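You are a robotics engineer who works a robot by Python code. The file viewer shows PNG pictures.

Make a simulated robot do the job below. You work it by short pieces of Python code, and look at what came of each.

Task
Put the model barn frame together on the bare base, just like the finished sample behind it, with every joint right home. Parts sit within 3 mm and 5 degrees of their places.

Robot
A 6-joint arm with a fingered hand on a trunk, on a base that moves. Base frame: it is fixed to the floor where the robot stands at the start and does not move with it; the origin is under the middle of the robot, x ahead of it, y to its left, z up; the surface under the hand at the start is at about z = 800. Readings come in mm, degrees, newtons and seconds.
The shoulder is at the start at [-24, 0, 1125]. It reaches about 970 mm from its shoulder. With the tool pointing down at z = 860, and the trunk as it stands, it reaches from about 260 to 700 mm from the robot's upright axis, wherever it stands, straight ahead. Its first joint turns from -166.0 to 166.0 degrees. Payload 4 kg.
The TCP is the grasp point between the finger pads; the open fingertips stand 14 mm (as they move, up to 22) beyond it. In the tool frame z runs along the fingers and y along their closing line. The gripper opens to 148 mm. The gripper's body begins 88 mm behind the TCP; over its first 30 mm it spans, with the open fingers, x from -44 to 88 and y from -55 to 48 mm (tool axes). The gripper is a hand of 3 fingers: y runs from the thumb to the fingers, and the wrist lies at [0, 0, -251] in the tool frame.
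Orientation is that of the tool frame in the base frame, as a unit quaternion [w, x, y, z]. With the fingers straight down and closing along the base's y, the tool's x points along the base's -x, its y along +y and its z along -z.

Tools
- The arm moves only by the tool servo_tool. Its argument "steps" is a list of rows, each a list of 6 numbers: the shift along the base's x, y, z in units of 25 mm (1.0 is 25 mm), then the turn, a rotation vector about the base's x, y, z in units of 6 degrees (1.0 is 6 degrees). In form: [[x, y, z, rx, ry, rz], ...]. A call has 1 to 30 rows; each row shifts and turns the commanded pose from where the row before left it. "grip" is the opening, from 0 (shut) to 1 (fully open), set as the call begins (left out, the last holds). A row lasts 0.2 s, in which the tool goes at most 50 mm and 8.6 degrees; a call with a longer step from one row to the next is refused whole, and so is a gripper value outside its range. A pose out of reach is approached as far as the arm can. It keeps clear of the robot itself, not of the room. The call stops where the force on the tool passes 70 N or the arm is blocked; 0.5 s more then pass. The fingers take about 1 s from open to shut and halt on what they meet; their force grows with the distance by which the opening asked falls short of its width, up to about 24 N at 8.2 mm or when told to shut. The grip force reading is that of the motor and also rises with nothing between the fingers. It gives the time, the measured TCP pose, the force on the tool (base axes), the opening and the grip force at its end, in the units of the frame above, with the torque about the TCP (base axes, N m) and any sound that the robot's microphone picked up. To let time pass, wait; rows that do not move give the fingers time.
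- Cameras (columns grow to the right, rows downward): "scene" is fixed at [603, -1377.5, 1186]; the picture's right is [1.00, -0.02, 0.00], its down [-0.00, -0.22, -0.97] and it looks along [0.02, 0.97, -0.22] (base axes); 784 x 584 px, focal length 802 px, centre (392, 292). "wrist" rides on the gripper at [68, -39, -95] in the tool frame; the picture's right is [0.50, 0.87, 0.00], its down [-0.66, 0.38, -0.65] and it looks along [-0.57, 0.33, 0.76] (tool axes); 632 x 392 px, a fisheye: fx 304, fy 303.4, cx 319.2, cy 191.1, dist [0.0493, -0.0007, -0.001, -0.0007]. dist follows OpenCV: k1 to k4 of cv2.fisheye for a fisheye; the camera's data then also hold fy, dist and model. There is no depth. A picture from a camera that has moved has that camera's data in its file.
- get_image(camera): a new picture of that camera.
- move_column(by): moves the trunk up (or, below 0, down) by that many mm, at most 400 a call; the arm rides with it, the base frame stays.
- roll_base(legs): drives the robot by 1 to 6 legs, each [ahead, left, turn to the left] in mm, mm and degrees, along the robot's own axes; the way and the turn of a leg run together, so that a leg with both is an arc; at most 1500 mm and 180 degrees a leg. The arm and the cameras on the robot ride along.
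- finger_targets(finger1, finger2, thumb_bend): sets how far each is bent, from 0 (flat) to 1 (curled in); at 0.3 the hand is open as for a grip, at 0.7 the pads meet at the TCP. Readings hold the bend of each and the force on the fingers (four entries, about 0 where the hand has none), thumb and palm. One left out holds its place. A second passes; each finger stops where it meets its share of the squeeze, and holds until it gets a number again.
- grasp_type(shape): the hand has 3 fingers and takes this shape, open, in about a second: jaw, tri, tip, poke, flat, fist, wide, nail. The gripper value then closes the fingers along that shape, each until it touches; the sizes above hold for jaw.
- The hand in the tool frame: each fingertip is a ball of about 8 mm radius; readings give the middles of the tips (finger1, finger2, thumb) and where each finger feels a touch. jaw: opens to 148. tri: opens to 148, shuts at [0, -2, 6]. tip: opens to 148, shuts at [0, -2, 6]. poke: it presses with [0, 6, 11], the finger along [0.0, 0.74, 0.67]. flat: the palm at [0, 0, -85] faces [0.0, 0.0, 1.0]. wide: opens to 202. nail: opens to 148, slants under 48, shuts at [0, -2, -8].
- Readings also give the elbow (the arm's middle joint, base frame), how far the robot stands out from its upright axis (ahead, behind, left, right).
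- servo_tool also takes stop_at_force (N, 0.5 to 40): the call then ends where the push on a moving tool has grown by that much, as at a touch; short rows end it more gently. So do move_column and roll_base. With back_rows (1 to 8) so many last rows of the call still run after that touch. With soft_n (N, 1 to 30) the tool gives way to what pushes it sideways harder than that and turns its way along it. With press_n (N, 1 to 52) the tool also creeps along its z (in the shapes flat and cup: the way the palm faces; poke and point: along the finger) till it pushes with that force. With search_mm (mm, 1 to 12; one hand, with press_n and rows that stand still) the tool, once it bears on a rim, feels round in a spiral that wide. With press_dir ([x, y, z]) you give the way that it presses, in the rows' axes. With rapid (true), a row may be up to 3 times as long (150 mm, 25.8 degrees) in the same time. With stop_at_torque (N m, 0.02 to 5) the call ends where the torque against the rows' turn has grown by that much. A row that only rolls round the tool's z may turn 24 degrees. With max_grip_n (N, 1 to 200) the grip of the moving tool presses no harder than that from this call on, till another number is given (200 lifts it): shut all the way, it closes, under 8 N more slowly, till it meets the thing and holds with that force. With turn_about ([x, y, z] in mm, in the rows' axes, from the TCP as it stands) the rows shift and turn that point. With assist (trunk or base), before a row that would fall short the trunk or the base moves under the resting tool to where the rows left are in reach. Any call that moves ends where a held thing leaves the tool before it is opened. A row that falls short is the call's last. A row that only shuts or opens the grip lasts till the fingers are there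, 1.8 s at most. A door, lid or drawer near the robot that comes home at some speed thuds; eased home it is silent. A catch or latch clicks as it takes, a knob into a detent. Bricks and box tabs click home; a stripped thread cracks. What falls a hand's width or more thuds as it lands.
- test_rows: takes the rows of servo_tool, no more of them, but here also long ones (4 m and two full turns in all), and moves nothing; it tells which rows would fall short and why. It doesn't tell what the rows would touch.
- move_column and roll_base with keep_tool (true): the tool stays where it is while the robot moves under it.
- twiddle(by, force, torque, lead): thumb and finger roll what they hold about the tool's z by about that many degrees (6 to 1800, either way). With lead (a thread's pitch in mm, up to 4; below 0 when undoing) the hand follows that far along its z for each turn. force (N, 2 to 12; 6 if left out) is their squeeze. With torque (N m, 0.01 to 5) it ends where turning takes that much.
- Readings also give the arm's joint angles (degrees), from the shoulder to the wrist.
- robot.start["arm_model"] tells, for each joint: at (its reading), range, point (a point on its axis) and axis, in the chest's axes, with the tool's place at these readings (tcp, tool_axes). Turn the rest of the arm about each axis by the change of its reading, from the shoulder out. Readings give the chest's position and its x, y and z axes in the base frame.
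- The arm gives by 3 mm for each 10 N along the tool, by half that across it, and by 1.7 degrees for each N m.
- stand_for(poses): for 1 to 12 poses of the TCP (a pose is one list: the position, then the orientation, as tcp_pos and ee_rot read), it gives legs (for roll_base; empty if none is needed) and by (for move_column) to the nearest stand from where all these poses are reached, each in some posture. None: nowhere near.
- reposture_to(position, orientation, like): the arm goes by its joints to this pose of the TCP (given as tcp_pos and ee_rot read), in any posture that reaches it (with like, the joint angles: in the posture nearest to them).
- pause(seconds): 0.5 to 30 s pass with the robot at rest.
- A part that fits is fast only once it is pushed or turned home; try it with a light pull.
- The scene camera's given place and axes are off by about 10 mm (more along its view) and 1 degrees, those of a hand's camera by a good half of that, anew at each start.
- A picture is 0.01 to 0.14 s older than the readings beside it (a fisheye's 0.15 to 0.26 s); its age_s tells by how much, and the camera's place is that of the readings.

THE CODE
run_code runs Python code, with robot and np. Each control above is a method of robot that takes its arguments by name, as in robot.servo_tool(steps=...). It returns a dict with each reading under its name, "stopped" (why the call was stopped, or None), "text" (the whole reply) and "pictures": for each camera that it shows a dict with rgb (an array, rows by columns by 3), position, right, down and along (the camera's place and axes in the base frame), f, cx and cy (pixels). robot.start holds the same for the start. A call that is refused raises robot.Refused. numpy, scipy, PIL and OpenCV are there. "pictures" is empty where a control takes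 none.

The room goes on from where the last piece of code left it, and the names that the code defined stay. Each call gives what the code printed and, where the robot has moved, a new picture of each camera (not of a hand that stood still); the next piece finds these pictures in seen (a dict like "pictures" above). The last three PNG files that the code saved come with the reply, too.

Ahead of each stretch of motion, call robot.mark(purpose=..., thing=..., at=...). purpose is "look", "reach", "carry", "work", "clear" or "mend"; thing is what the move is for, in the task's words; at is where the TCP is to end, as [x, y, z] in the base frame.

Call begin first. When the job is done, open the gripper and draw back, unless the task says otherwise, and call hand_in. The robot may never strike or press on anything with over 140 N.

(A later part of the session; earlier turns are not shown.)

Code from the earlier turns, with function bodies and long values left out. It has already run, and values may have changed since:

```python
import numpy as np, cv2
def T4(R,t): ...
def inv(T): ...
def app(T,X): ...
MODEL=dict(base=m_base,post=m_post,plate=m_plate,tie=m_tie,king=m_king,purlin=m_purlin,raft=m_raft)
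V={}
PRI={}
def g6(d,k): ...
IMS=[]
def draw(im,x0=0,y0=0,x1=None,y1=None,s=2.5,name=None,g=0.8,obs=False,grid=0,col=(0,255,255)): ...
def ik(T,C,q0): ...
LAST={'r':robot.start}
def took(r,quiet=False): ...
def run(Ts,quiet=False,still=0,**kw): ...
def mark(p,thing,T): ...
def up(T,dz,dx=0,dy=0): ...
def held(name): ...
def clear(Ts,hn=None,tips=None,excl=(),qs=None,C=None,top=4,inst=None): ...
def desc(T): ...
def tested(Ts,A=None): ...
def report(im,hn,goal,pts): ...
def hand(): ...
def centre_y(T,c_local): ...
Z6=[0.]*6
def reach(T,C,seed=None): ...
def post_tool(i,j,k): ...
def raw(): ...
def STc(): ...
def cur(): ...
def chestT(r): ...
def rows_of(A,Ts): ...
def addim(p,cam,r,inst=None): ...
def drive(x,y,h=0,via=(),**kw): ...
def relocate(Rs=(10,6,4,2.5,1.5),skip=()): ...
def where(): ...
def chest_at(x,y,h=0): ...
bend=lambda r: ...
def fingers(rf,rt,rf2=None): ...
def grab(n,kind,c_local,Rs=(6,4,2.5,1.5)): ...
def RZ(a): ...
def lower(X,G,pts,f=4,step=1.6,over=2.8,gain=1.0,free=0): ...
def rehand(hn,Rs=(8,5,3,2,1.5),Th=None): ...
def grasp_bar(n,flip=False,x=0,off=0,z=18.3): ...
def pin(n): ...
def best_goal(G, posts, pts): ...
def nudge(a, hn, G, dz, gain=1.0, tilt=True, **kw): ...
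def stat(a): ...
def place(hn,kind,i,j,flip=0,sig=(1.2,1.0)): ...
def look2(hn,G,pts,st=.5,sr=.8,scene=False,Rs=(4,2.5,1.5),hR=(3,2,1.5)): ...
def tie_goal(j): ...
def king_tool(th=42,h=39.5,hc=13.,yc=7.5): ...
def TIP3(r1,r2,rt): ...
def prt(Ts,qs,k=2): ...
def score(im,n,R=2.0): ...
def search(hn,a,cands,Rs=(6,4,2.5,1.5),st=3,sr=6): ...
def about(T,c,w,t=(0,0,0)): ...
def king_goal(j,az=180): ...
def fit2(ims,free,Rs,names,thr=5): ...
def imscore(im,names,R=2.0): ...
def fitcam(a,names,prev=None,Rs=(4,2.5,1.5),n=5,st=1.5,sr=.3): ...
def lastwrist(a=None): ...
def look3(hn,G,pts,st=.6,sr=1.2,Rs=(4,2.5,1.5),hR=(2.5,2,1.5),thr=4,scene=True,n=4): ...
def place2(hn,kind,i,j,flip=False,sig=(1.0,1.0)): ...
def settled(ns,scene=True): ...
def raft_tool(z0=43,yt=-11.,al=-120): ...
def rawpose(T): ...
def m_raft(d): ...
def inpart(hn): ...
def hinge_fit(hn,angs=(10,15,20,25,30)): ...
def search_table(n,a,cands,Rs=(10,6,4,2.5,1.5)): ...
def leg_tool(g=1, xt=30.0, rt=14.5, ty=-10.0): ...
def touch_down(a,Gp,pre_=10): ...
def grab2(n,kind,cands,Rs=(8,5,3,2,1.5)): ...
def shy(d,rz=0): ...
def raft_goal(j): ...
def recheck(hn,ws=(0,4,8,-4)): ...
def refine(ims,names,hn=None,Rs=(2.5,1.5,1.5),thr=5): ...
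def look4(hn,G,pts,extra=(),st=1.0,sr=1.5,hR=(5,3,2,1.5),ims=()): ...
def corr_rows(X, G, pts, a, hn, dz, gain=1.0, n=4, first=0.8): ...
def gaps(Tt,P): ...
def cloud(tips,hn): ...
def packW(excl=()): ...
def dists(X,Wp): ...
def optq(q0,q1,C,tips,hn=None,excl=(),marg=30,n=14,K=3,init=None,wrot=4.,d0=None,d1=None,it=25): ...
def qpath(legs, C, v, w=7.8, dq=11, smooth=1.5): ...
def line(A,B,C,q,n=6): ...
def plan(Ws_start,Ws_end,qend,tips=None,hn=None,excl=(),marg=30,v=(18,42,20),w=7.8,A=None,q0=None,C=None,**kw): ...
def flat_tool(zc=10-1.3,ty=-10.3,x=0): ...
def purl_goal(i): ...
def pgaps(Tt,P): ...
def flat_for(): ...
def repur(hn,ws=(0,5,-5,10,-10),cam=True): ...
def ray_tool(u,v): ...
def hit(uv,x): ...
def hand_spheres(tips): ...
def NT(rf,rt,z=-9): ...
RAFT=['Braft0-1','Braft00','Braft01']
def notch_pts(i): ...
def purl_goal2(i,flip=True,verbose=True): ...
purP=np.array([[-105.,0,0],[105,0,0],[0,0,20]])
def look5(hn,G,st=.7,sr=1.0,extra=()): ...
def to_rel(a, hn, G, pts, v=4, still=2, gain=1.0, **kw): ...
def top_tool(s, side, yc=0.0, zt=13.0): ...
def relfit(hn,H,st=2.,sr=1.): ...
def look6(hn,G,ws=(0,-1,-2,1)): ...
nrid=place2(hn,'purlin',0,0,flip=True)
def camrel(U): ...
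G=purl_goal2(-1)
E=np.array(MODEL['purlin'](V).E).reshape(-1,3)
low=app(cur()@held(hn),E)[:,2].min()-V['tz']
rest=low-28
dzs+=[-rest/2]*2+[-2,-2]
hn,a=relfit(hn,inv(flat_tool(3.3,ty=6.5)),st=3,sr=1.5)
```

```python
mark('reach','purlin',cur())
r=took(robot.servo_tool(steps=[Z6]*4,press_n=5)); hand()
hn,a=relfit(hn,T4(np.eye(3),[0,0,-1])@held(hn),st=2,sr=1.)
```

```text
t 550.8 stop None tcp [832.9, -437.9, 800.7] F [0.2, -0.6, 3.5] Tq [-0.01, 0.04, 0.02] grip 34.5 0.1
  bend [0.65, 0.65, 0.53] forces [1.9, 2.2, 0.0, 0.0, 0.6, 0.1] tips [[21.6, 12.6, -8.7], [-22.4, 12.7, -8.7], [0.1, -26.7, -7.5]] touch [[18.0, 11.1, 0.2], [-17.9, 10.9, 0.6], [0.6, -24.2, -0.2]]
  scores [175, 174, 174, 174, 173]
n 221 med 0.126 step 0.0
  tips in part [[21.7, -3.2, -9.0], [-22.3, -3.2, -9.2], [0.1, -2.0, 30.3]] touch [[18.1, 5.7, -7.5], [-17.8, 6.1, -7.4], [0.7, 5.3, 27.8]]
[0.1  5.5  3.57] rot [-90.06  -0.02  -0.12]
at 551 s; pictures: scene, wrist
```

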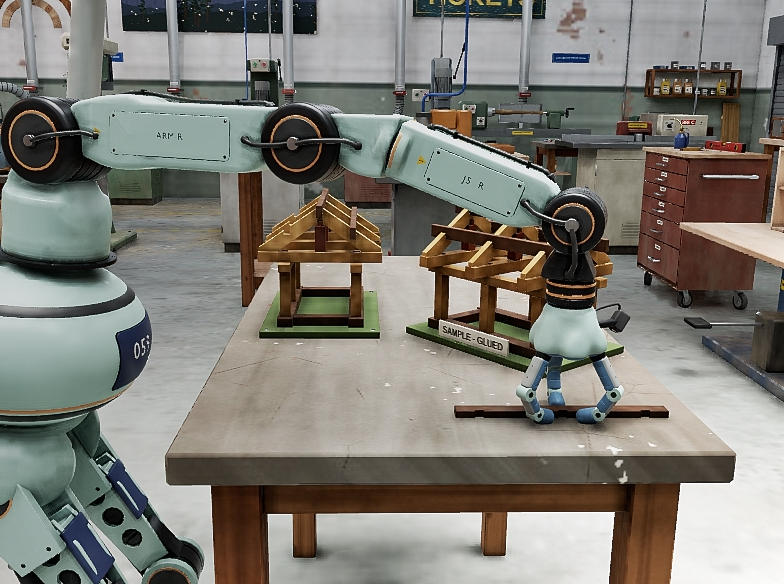

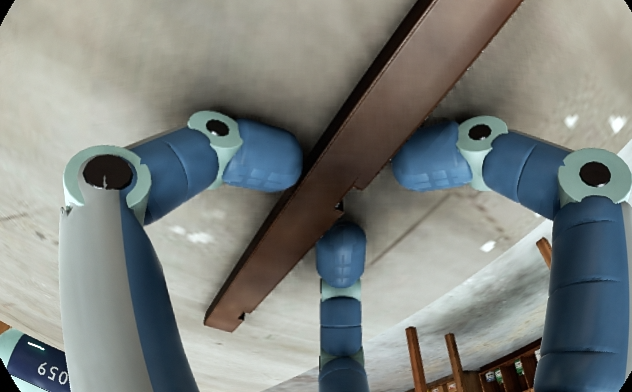

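```python
r=took(robot.servo_tool(steps=[Z6]*9,press_n=4,grip=30.5/148)); hand()
hn,a=relfit(hn,T4(np.eye(3),[0,0,-.7])@held(hn),st=2,sr=1.5)
```

```text
t 553.6 stop None tcp [832.9, -438.3, 798.5] F [-0.7, -0.3, 4.1] Tq [0.09, 0.0, 0.0] grip 30.9 1.1
  bend [0.68, 0.68, 0.55] forces [1.5, 1.4, 0.0, 0.0, 4.6, 0.0] tips [[19.9, 10.6, -9.1], [-19.1, 10.7, -8.5], [0.4, -21.9, -8.8]] touch [[18.9, 8.0, -5.0], [-18.6, 7.5, -6.1], [-0.1, -20.1, -3.7]]
  scores [161, 161, 161, 160, 154]
n 199 med 0.133 step 0.003
  tips in part [[19.8, -2.7, -5.9], [-19.2, -2.0, -6.0], [0.3, -2.5, 26.6]] touch [[18.8, 1.4, -3.3], [-18.7, 0.4, -2.7], [-0.2, 2.6, 24.9]]
[-0.05  6.41  4.79] rot [-89.62   0.12  -0.09]
at 554 s; pictures: scene, wrist
```

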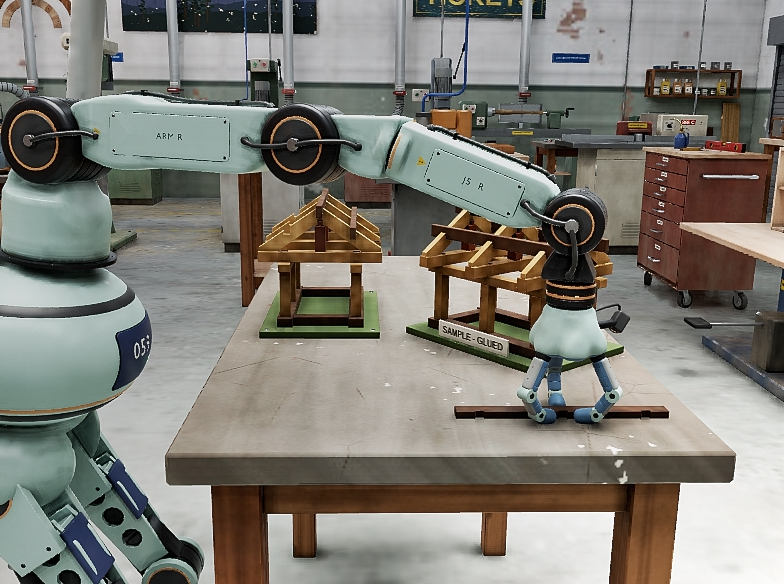

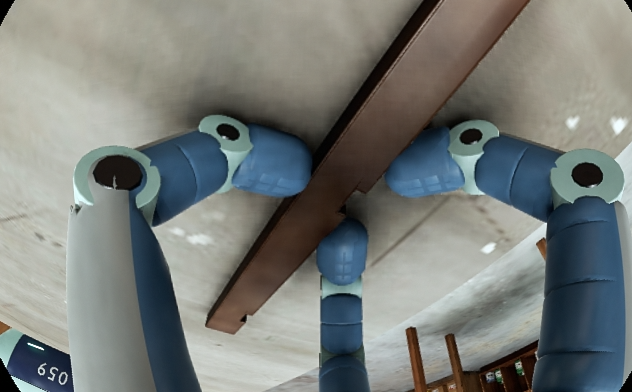

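```python
r=took(robot.servo_tool(steps=[Z6]*7,press_n=3,grip=23.3/148,max_grip_n=9)); hand()
hn,a=repur(hn,ws=(0,4,-4),cam=False); print(desc(inv(held(hn))))
tp=app(inv(held(hn)),LAST['r']['fingertips'])
if tp[:2,1].mean()>-3.3:
    mark('carry','purlin',G@inv(held(hn)))
    r=took(robot.servo_tool(steps=[[0,0,d/25,0,0,0] for d in (2,3,5,7,8,8,7)]+[Z6]*2)); hand()
    hn,a=repur(hn,cam=False); print(desc(inv(held(hn))))
draw(a,180,80,480,350,3.4,'d1.png')
```

```text
t 555.5 stop None tcp [833.3, -436.3, 798.5] F [0.4, 1.2, 4.3] Tq [0.1, 0.01, 0.0] grip 27.1 9.3
  bend [0.71, 0.71, 0.56] forces [4.6, 4.6, 0.0, 0.0, 12.5, 0.0] tips [[15.1, 11.0, -11.6], [-15.3, 11.5, -10.4], [-0.3, -20.9, -10.5]] touch [[14.7, 4.7, -8.8], [-15.4, 5.7, -9.7], [-0.1, -17.0, -7.3]]
  scores [145, 144, 97, 96, 95, 95]
n 179 med 0.108 step 0.008
  tips in part [[14.0, -2.2, -6.2], [-16.4, -0.9, -6.6], [-1.4, -3.4, 25.7]] touch [[13.6, 0.1, 0.3], [-16.5, -0.6, -0.8], [-1.2, 0.1, 22.0]]
  moved [ 1.   -2.53 -0.25] rot [-3.83  0.15  0.06]
[-1.05  8.58  5.62] rot [-85.79   0.05  -0.25]
t 557.4 stop None tcp [832.8, -438.5, 836.7] F [0.2, -0.6, -0.6] Tq [-0.01, -0.01, -0.03] grip 26.1 8.6
  bend [0.71, 0.71, 0.56] forces [4.2, 4.2, 0.0, 0.0, 7.0, 0.1] tips [[15.1, 11.0, -11.6], [-15.3, 11.5, -10.4], [-0.2, -20.5, -9.7]] touch [[14.1, 4.1, -8.8], [-14.3, 3.9, -9.2], [0.6, -16.4, -9.7]]
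  scores [155, 154, 154, 154, 152, 152, 151, 151, 149, 149]
n 178 med 0.116 step 0.014
  tips in part [[15.2, -2.5, -6.2], [-15.2, -1.1, -6.6], [-0.2, -3.5, 25.3]] touch [[14.2, -0.3, 1.0], [-14.2, -0.7, 1.1], [0.6, -3.1, 21.3]]
  moved [-1.12  0.37 -0.05] rot [-1.19 -0.03 -0.06]
[0.07 8.09 5.85] rot [-84.59   0.03  -0.18]
at 557 s; pictures: scene, wrist, d1.png
```

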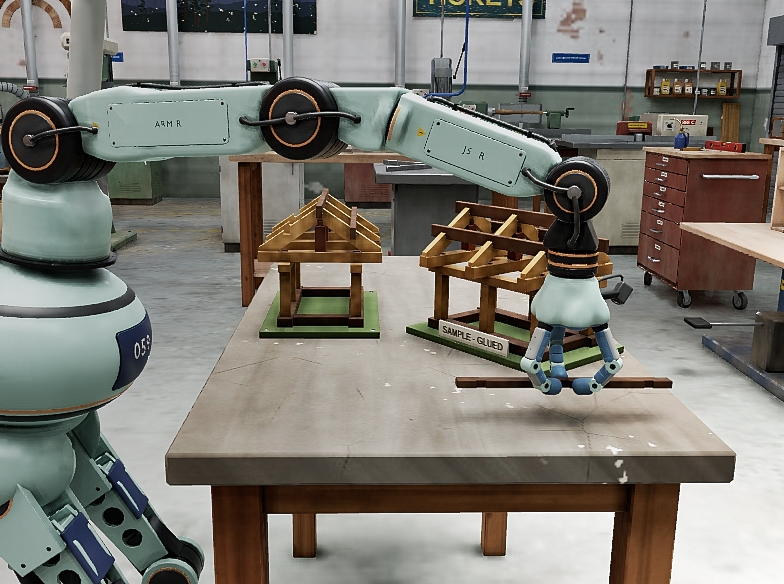

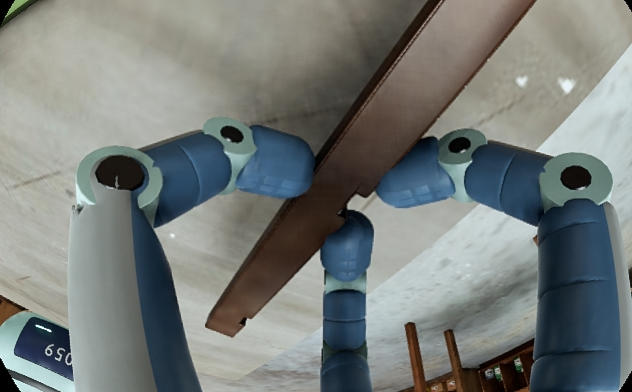

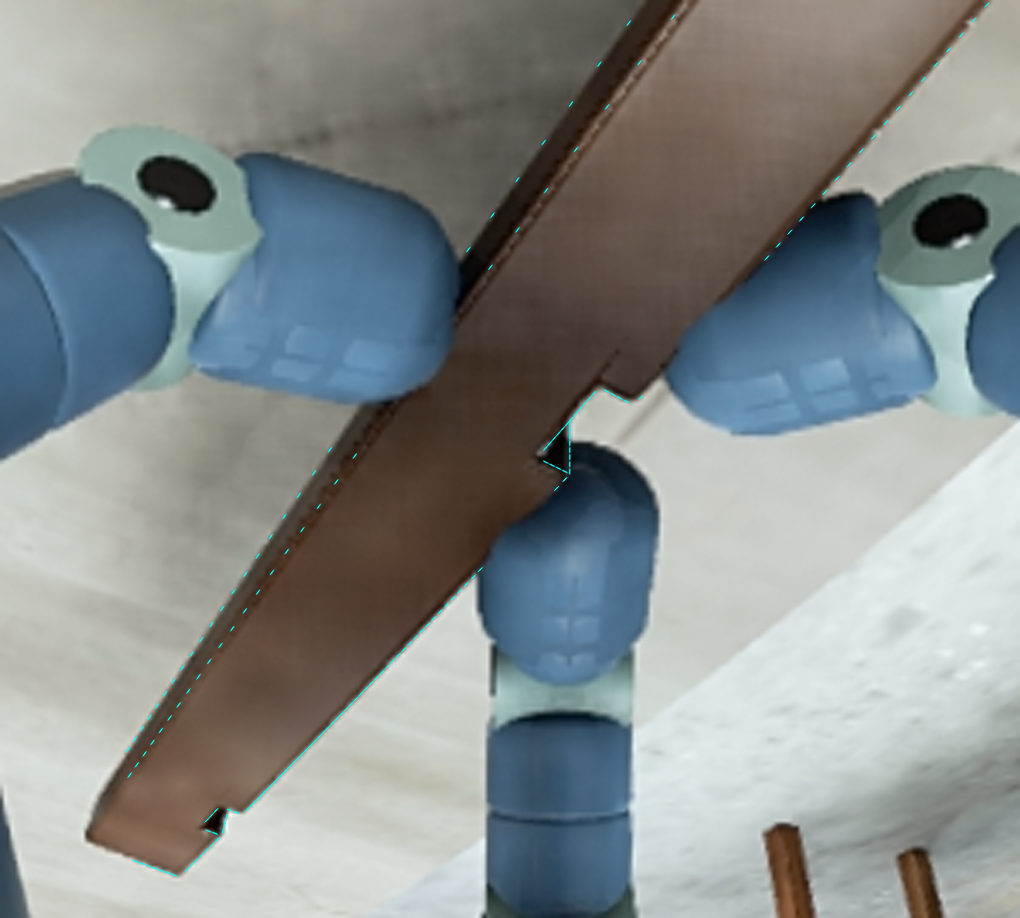

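```python
C=chestT(LAST['r']); A=cur(); Hi=inv(held(hn)); Tpl=G@Hi
qpl,e=ik(Tpl,C,np.array([-77,50,0,142,-103,101,12.])); print(qpl.round(),e, desc(Tpl))
clear([Tpl],qs=[qpl],C=C,top=8)
Th=up(Tpl,32,-2)
Ts,qs,c=plan(up(A,45),[up(Tpl,60,-10),Th],qpl,hn=hn,marg=36,v=(20,40,14),w=7.4)
ok=tested(Ts+[up(Tpl,15),Tpl]); print(np.array([t[:3,3] for t in Ts[::2]]).round().astype(int).tolist()); print(qs[::3].round().astype(int).tolist())
clear(Ts[2:-4],hn,qs=qs[2:-4],C=C,top=8)
```

```text
[ -75.   57.    0.  139. -102.  107.   15.] 2.3267221586012404e-13 [448.37  45.52 970.25] rot [-65.99  64.21 -70.69]
  clear: Braft00-f12 1.0 @0, Btie00-f22 9.8 @0, Bplate-10-f21 10.3 @0, Bpost-10-f22 18.2 @0, Btie0-1-f10 32.1 @0, Btie01-f20 32.9 @0, Braft01-f20 37.4 @0, Braft0-1-f10 37.5 @0
  cost 56557 ends 82.1 31.4
  rows 39 min [ -78.   29.    0.   32. -102.   71.   10.] max [ 17.  70.   0. 143.   3. 107.  71.] end [ -76.   51.    0.  142. -102.  106.   12.]
  clear: Braft00-f22 6.6 @36, Braft00-held 13.5 @36, Braft0-1-held 13.7 @36, Braft01-held 13.8 @36, Stie0-1-held 29.8 @8, Braft0-1-f10 31.5 @25
  test: every row is in reach
[[833, -439, 844], [830, -437, 879], [802, -418, 900], [769, -400, 925], [738, -383, 952], [710, -364, 981], [685, -340, 1009], [662, -310, 1037], [640, -275, 1062], [616, -238, 1084], [590, -200, 1102], [565, -165, 1116], [541, -133, 1124], [520, -102, 1127], [503, -71, 1121], [487, -38, 1107], [471, -4, 1083], [452, 29, 1051], [442, 46, 1019], [446, 46, 1002]]
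[[17, 70, 0, 32, 3, 71, 71], [15, 64, 0, 36, -2, 75, 69], [9, 56, 0, 49, -15, 79, 63], [3, 49, 0, 61, -28, 84, 57], [-5, 43, 0, 73, -40, 89, 52], [-15, 38, 0, 84, -50, 94, 46], [-26, 34, 0, 96, -58, 99, 41], [-37, 31, 0, 108, -65, 103, 35], [-49, 29, 0, 119, -71, 106, 30], [-59, 30, 0, 129, -77, 107, 24], [-68, 34, 0, 136, -85, 107, 19], [-74, 40, 0, 141, -94, 106, 13], [-78, 48, 0, 143, -101, 105, 11]]
  clear: Stie0-1-held 29.8 @8, Braft0-1-f10 31.5 @25, Bpurlin00-cam 31.6 @18, Braft00-f21 32.0 @31, Spurlin-10-cam 33.2 @5, Sraft0-1-cam 34.5 @6, Braft01-wr 39.3 @22, Stie0-1-cam 41.4 @6
at 557 s; pictures: scene, wrist
```

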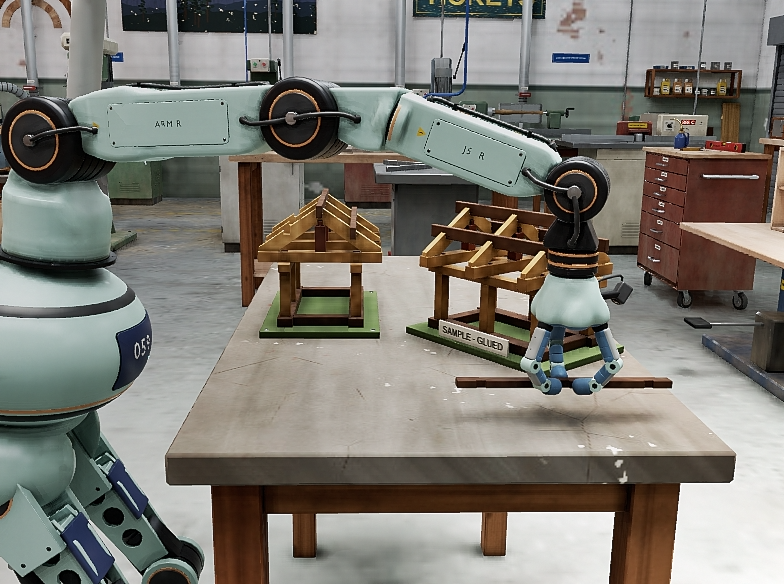

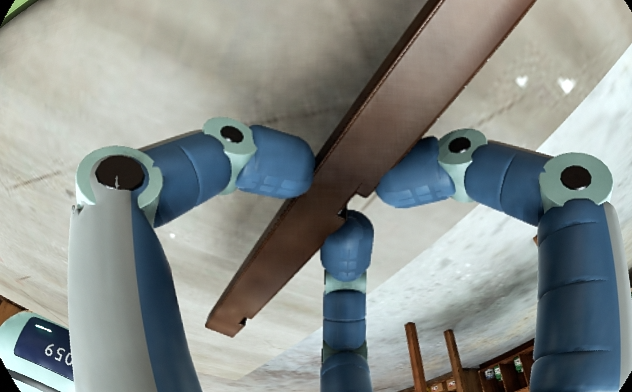

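```python
r=run(Ts,still=2); hand(); print(LAST['r']['joint angles'], desc(inv(Th)@cur()))
hn,a=repur(hn,ws=(0,4,-4))
hn,a,b,X=look5(hn,G)
draw(b,235,170,395,345,5,'d2.png'); draw(a,100,0,560,392,2.2,'d1.png')
```

```text
t 562.1 stop None tcp [588.2, -199.3, 1100.2] F [0.4, -0.2, -0.5] Tq [0.04, -0.01, -0.01] grip 26.1 8.1
t 566.1 stop None tcp [445.6, 46.2, 1002.0] F [-0.4, 0.5, -0.6] Tq [0.01, 0.01, 0.01] grip 24.1 2.5
  bend [0.7, 0.7, 0.56] forces [2.6, 2.5, 0.0, 0.1, 4.1, 0.0] tips [[15.0, 11.4, -8.6], [-15.1, 10.6, -8.4], [0.3, -20.7, -7.1]] touch [[15.4, 4.2, -8.6], [-15.1, 4.8, -7.9], [0.0, -15.6, -7.9]]
[-76.1, 51.2, 0.0, 141.5, -102.2, 106.2, 12.2] [-1.47  0.71 -0.01] rot [ 0.17 -0.27 -0.23]
n 1246 med 0.264 step 0.0
  cam scores [737, 737] [-0.2  -0.04 -0.32 -0.26  0.08  0.03]
  scores [157, 156, 156, 155, 155, 155]
n 184 med 0.119 step 0.001
  tips in part [[15.1, -1.0, -6.3], [-15.0, -0.8, -5.5], [0.4, -2.8, 25.8]] touch [[15.5, -1.7, 0.8], [-15.0, -0.9, 0.3], [0.1, -3.1, 20.6]]
  moved [-0.05  1.59  0.  ] rot [-0.64 -0.15 -0.01]
n 1273 med 0.254 step 0.0
  cam scores [764, 762, 761] [-0.2  -0.03 -0.32 -0.26  0.07  0.04]
n 220 med 0.184 step 0.002
  rel [-1.32 -1.27 31.57] rot [-0.58 -0.46 -0.04]  pts [[-1.31, -1.21, 30.73], [-1.32, -1.33, 32.41], [-1.48, -1.07, 31.57]]
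  moved in hand [ 0.42 -0.6   0.26] rot [ 0.15 -0.09 -0.2 ] tips [[13.4, -1.7, 25.1], [-16.7, -1.6, 25.7], [-1.5, -3.2, 57.1]]
at 566 s; pictures: scene, wrist, d2.png, d1.png
```

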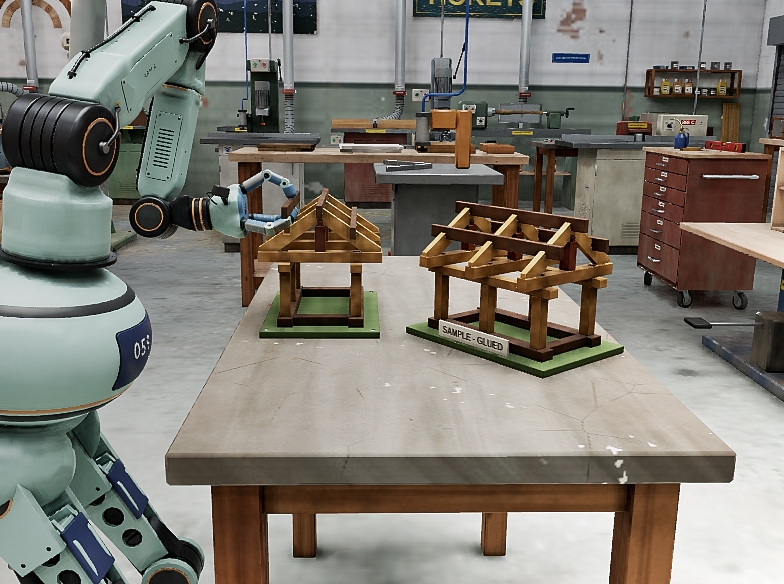

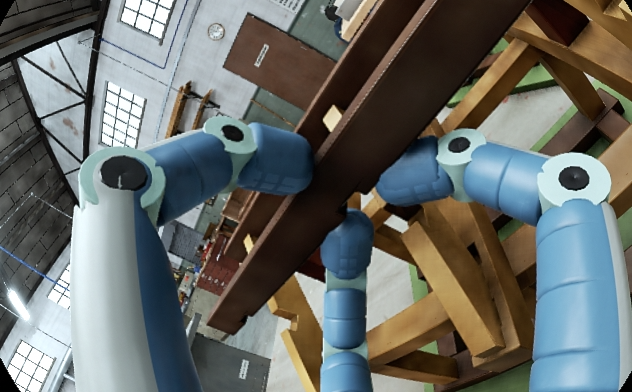

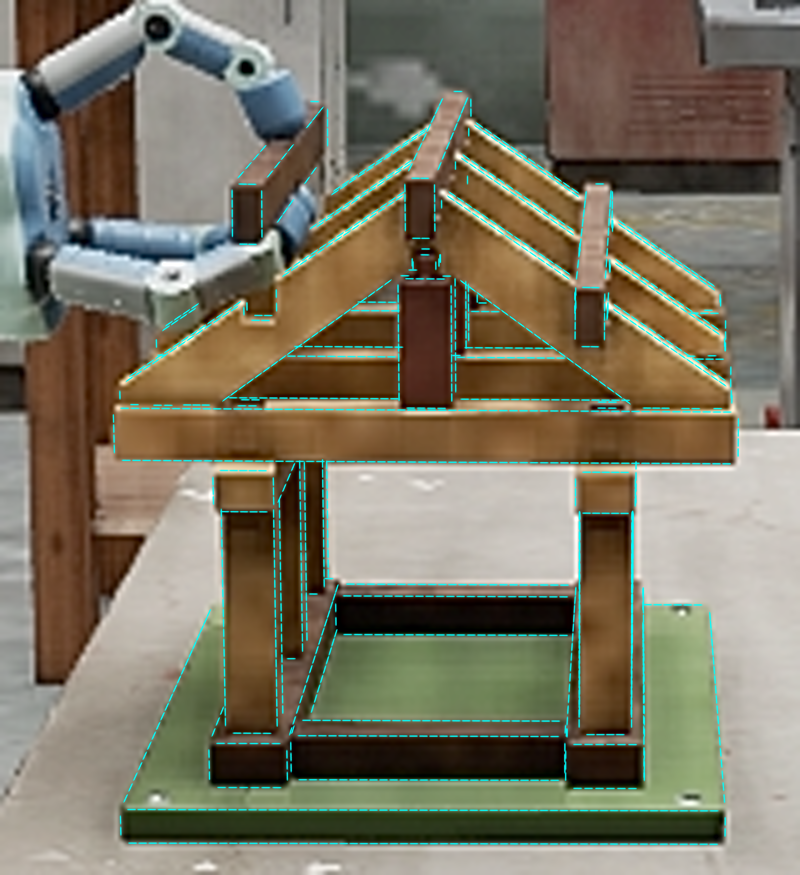

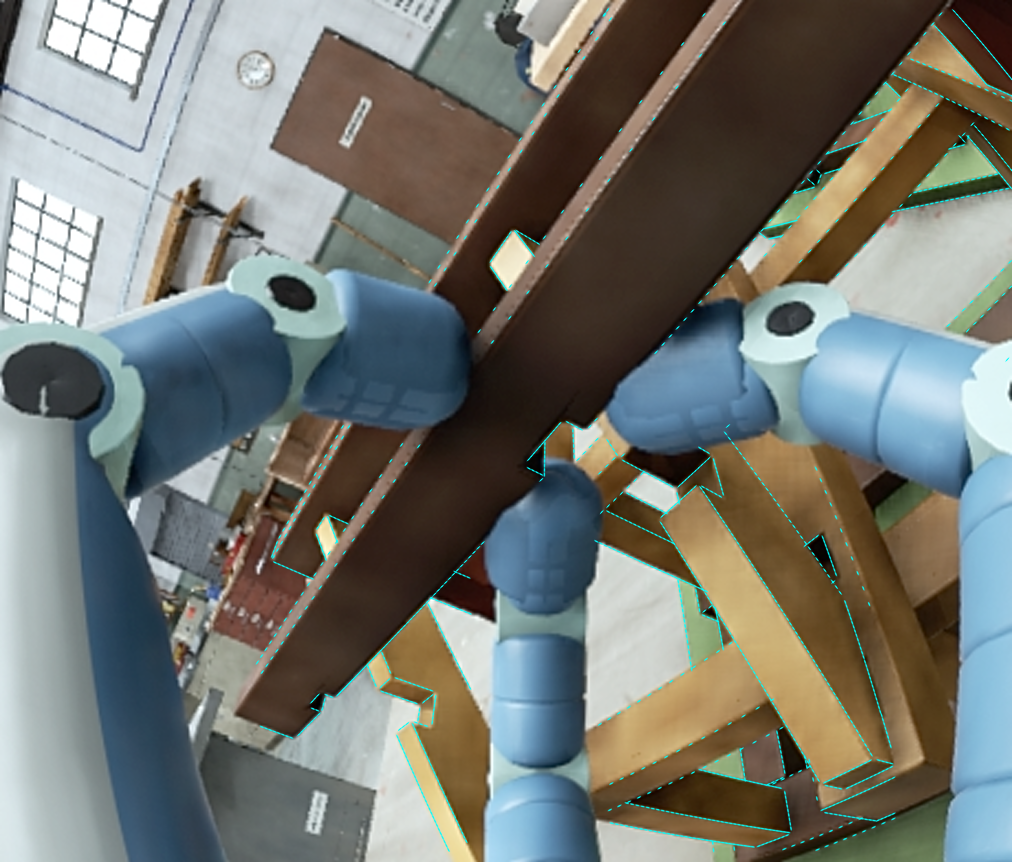

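```python
id0=min(x['id'] for x in IMS if nrid in x['inst']); use=[im for im in IMS if im['id'] in (id0,a['id'])]; print([(im['id'],im['cam']) for im in use])
for n_ in RAFT:
    g=g6(V,n_); g[2]=0; g[4]=0
    for i,s in enumerate((.35,.35,.05,.25,.04,.35)): V[f'{n_}.{i}']=g[i]; PRI[f'{n_}.{i}']=(g[i],s)
refine(use,RAFT); G=purl_goal2(-1); X=report(a,hn,G,purP)
r=to_rel(a,hn,G,[[0,-1.8,29],[0,-1.8,14]],v=3,stop_at_force=2.5,gain=.8); hand()
hn,a,b,X=look6(hn,G,ws=(0,.7,-.7))
draw(b,255,180,335,260,12,'d2.png'); draw(a,220,150,420,350,5,'d1.png')
```

```text
[(316, 'wrist'), (316, 'scene'), (331, 'wrist'), (331, 'scene')]
n 7926 med 0.167 step 0.012
n 7920 med 0.166 step 0.004
   Braft0-1 [-0.11  0.12  0.03  0.13  0.01 -0.07] [0.09, 0.1, 0.04, 0.22, 0.04, 0.09]
   Braft00 [-0.04  0.23  0.06  0.14  0.01 -0.06] [0.05, 0.14, 0.04, 0.12, 0.04, 0.09]
   Braft01 [ 0.22  0.   -0.02 -0.14 -0.   -0.28] [0.1, 0.22, 0.04, 0.19, 0.04, 0.18]
  notches [[-0.13, -0.1, 4.04], [-0.22, -0.04, 4.07], [-0.34, 0.22, 3.98]]
  rel [-1.44 -1.26 31.7 ] rot [-0.58 -0.5  -0.18]  pts [[-1.44, -0.93, 30.79], [-1.45, -1.58, 32.62], [-1.62, -1.05, 31.7]]
t 568.1 stop None tcp [445.0, 45.7, 984.3] F [-0.4, 0.5, -0.2] Tq [0.01, 0.04, -0.03] grip 24.1 3.0
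  bend [0.7, 0.7, 0.56] forces [2.4, 2.5, 0.0, 0.1, 3.9, 0.0] tips [[15.0, 11.4, -8.6], [-15.1, 10.6, -8.4], [0.3, -20.7, -7.1]] touch [[15.1, 5.5, -8.1], [-15.2, 5.2, -8.3], [0.2, -14.3, -8.1]]
n 1324 med 0.222 step 0.001
  cam scores [826, 826, 825] [-0.11 -0.59 -0.3  -0.26  0.1  -0.05]
  scores [136, 135, 134]
n 174 med 0.119 step 0.002
n 213 med 0.16 step 0.004
  rel [-0.62 -0.87 14.59] rot [-0.69  0.06 -0.07]  pts [[-0.62, -0.73, 14.69], [-0.62, -1.01, 14.49], [-0.6, -0.63, 14.59]]
  moved in hand [-0.36  0.48 -0.2 ] rot [-0.09  0.03  0.13] tips [[14.4, -1.8, 8.2], [-15.7, -1.6, 9.1], [-0.2, -3.2, 40.3]]
at 568 s; pictures: scene, wrist, d2.png, d1.png
```

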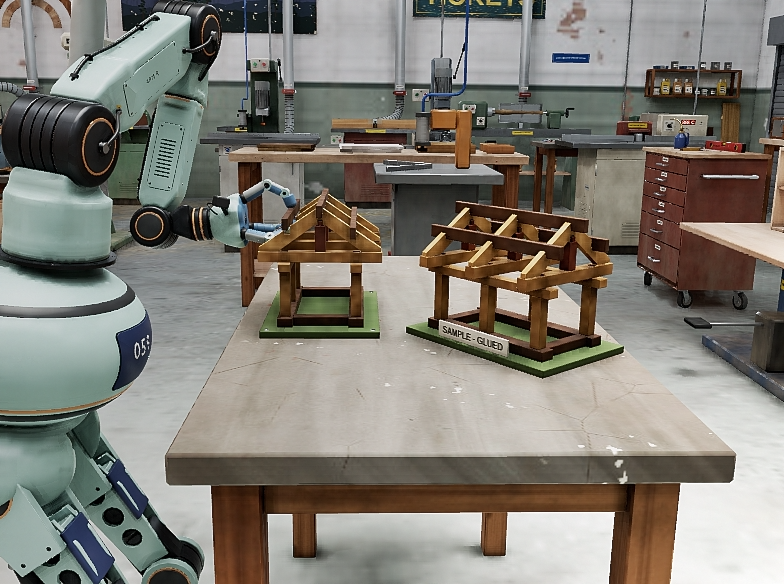

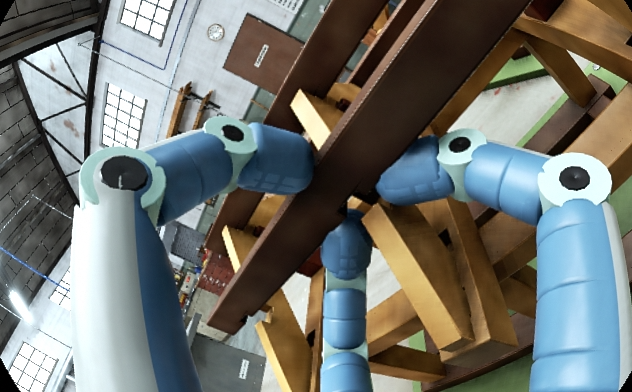

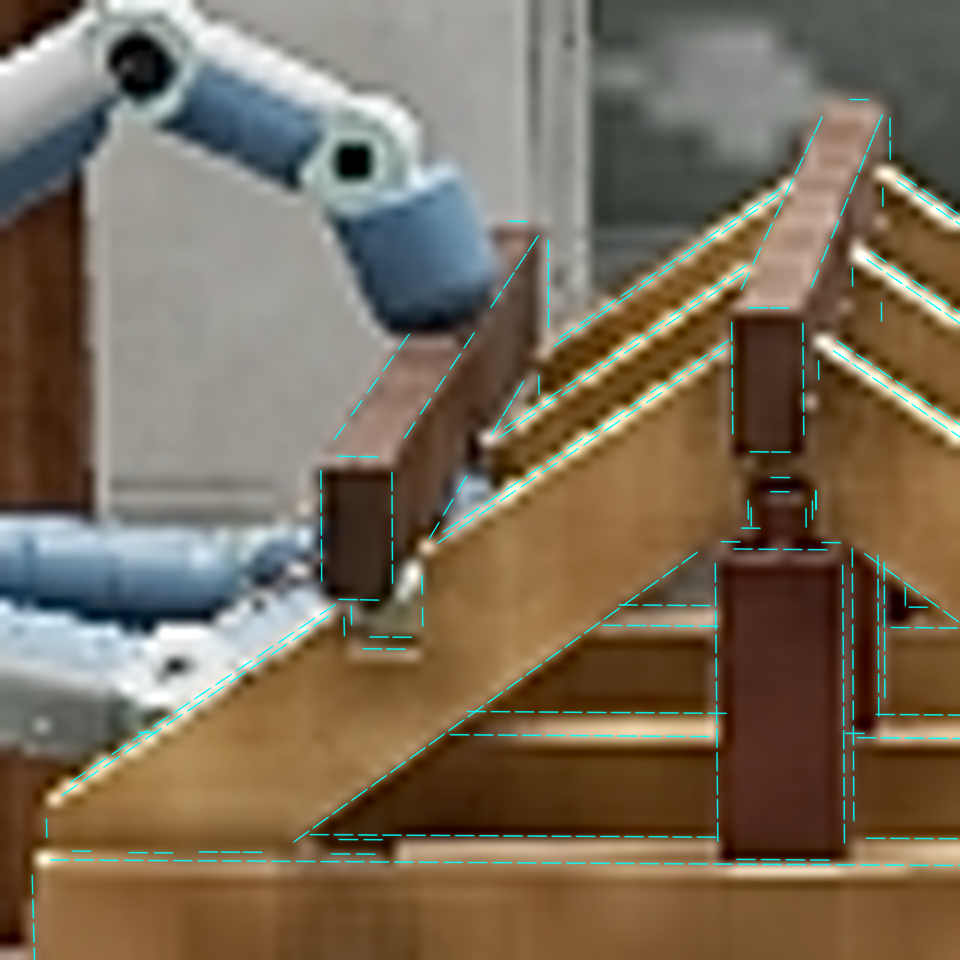

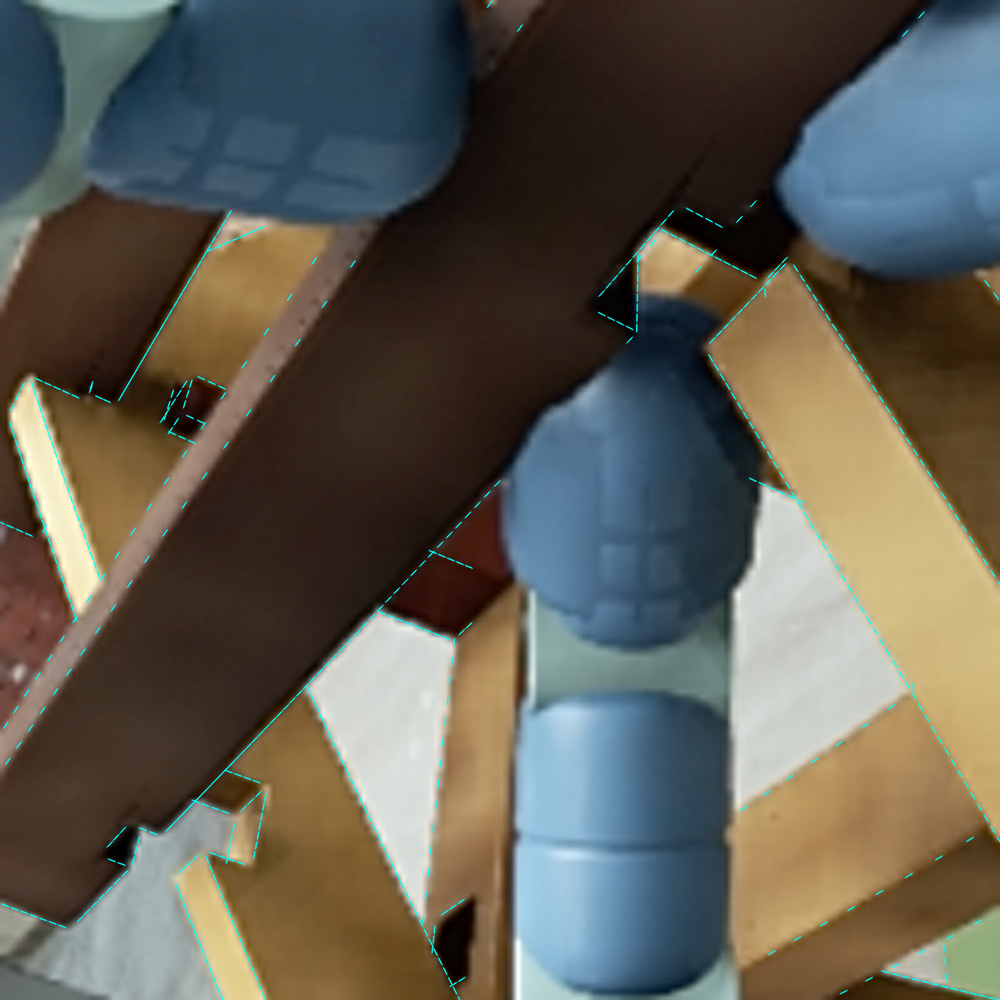

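```python
r=to_rel(a,hn,G,[[-.25,-.9,12],[-.2,.25,10.8],[-.2,.25,6.3]],v=1.4,stop_at_force=2.5,gain=.2); hand()
hn,a,b,X=look6(hn,G,ws=(0,.7,-.7))
draw(b,255,180,335,260,12,'d2.png'); draw(a,220,150,420,350,5,'d1.png')
```

```text
t 570.3 stop None tcp [446.7, 45.3, 976.7] F [-0.5, 0.4, -0.7] Tq [-0.02, -0.02, -0.01] grip 24.1 2.9
  bend [0.7, 0.7, 0.56] forces [2.4, 2.4, 0.1, 0.1, 4.0, 0.1] tips [[15.0, 11.4, -8.6], [-15.1, 10.6, -8.4], [0.3, -20.7, -7.1]] touch [[15.2, 4.4, -7.7], [-15.1, 5.6, -8.4], [0.3, -15.3, -8.2]]
n 1339 med 0.208 step 0.0
  cam scores [840, 840, 839] [-0.86 -0.51 -0.24 -0.25  0.17 -0.06]
  scores [128, 128, 128]
n 157 med 0.12 step 0.005
n 185 med 0.163 step 0.009
  rel [-0.54  0.44  6.54] rot [-0.04  0.04 -0.06]  pts [[-0.54, 0.54, 6.61], [-0.54, 0.33, 6.46], [-0.52, 0.45, 6.54]]
  moved in hand [-0.09  0.1  -0.03] rot [ 0.14 -0.01  0.02] tips [[14.6, -0.5, 0.1], [-15.5, -0.3, 1.0], [-0.0, -2.3, 32.3]]
at 570 s; pictures: scene, wrist, d2.png, d1.png
```

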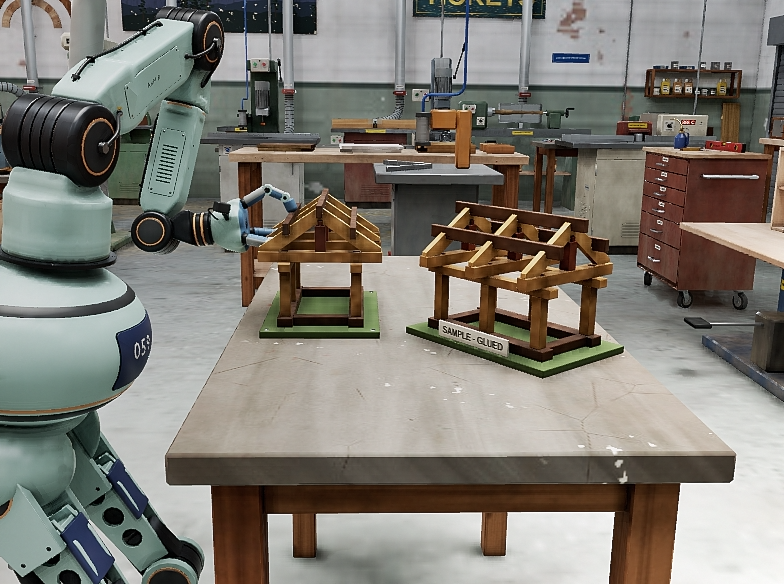

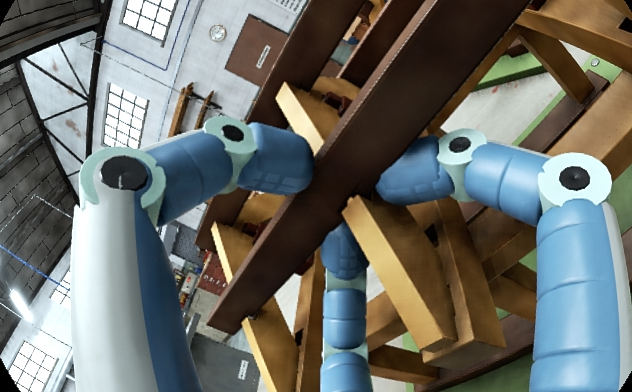

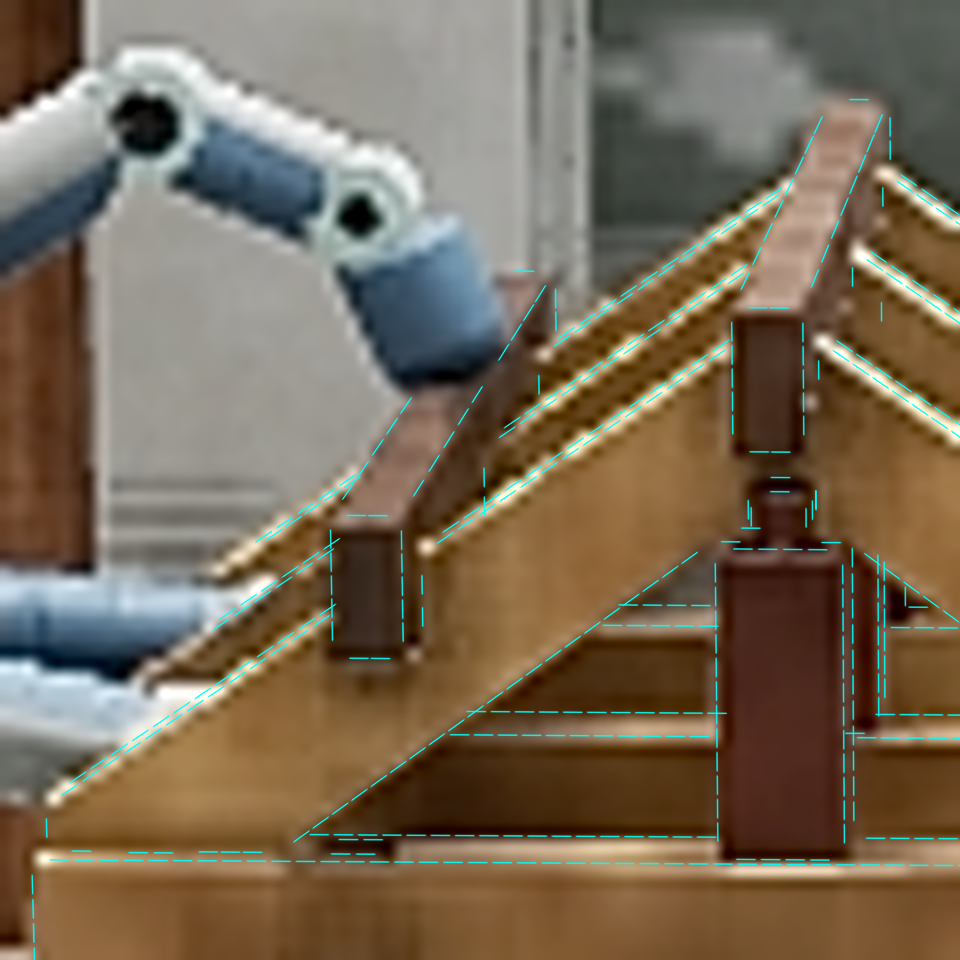

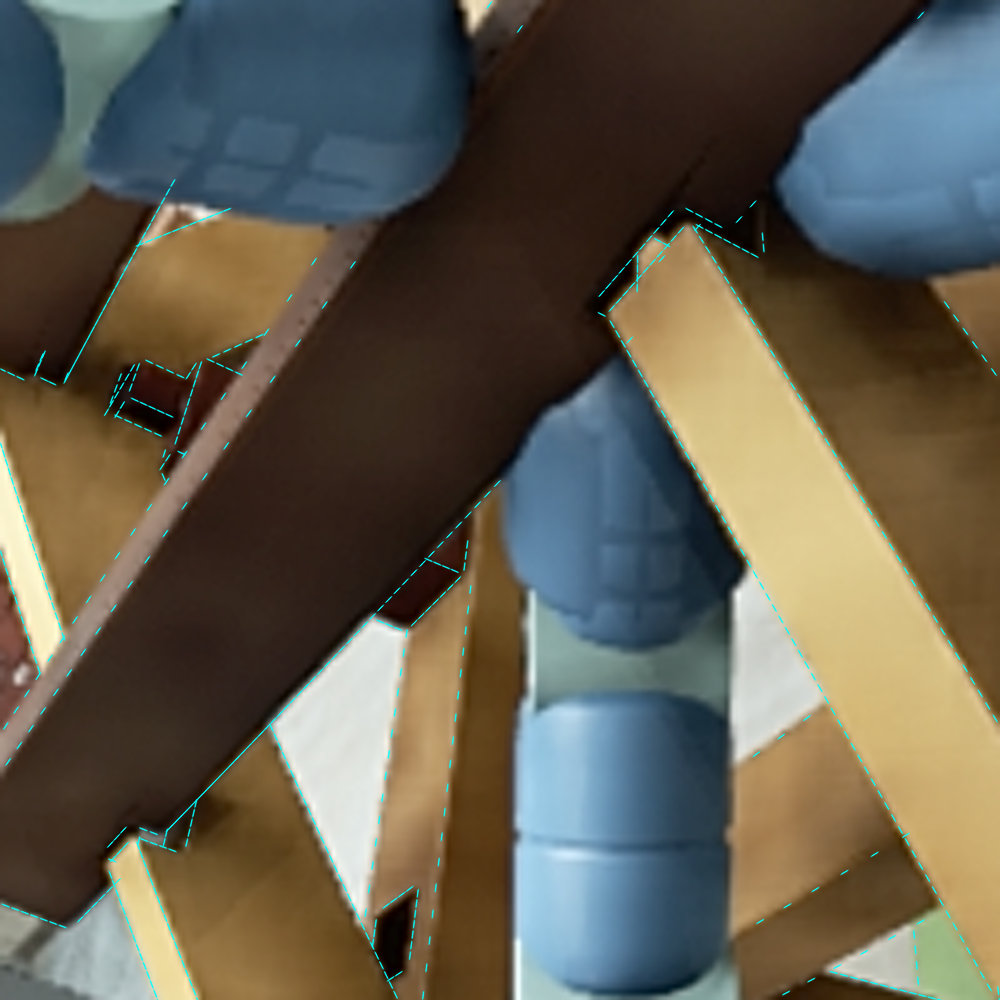

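```python
mark('work','purlin',G@inv(held(hn)))
r=to_rel(a,hn,G,[[-.05,.35,5.2],[-.05,.25,.8]],v=.9,stop_at_force=2.2,gain=0); hand()
hn,a,b,X=look6(hn,G,ws=(0,1,-1))
draw(b,255,180,335,260,12,'d2.png'); draw(a,220,150,420,350,5,'d1.png')
```

```text
t 572.3 stop None tcp [447.2, 43.7, 970.1] F [0.7, 0.2, 1.3] Tq [0.0, 0.0, 0.02] grip 24.2 2.6
  bend [0.7, 0.7, 0.56] forces [2.4, 2.1, 0.0, 0.0, 4.7, 0.0] tips [[15.0, 11.4, -8.6], [-15.1, 10.6, -8.4], [0.3, -20.7, -7.1]] touch [[15.5, 4.0, -6.1], [-14.6, 4.3, -7.7], [-0.1, -15.8, -8.1]]
n 1335 med 0.222 step 0.001
  cam scores [834, 833, 833] [-0.79 -0.35 -0.6  -0.25  0.21 -0.13]
  scores [121, 120, 76]
n 150 med 0.112 step 0.001
n 167 med 0.149 step 0.001
  rel [0.23 0.19 0.26] rot [-0.39 -0.11  0.02]  pts [[0.23, 0.15, 0.06], [0.23, 0.24, 0.46], [0.19, 0.33, 0.26]]
  moved in hand [-0.14  0.11  0.24] rot [-0.31 -0.06  0.11] tips [[15.5, -0.9, -6.4], [-14.6, -0.7, -5.5], [0.9, -2.6, 25.8]]
at 572 s; pictures: scene, wrist, d2.png, d1.png
```

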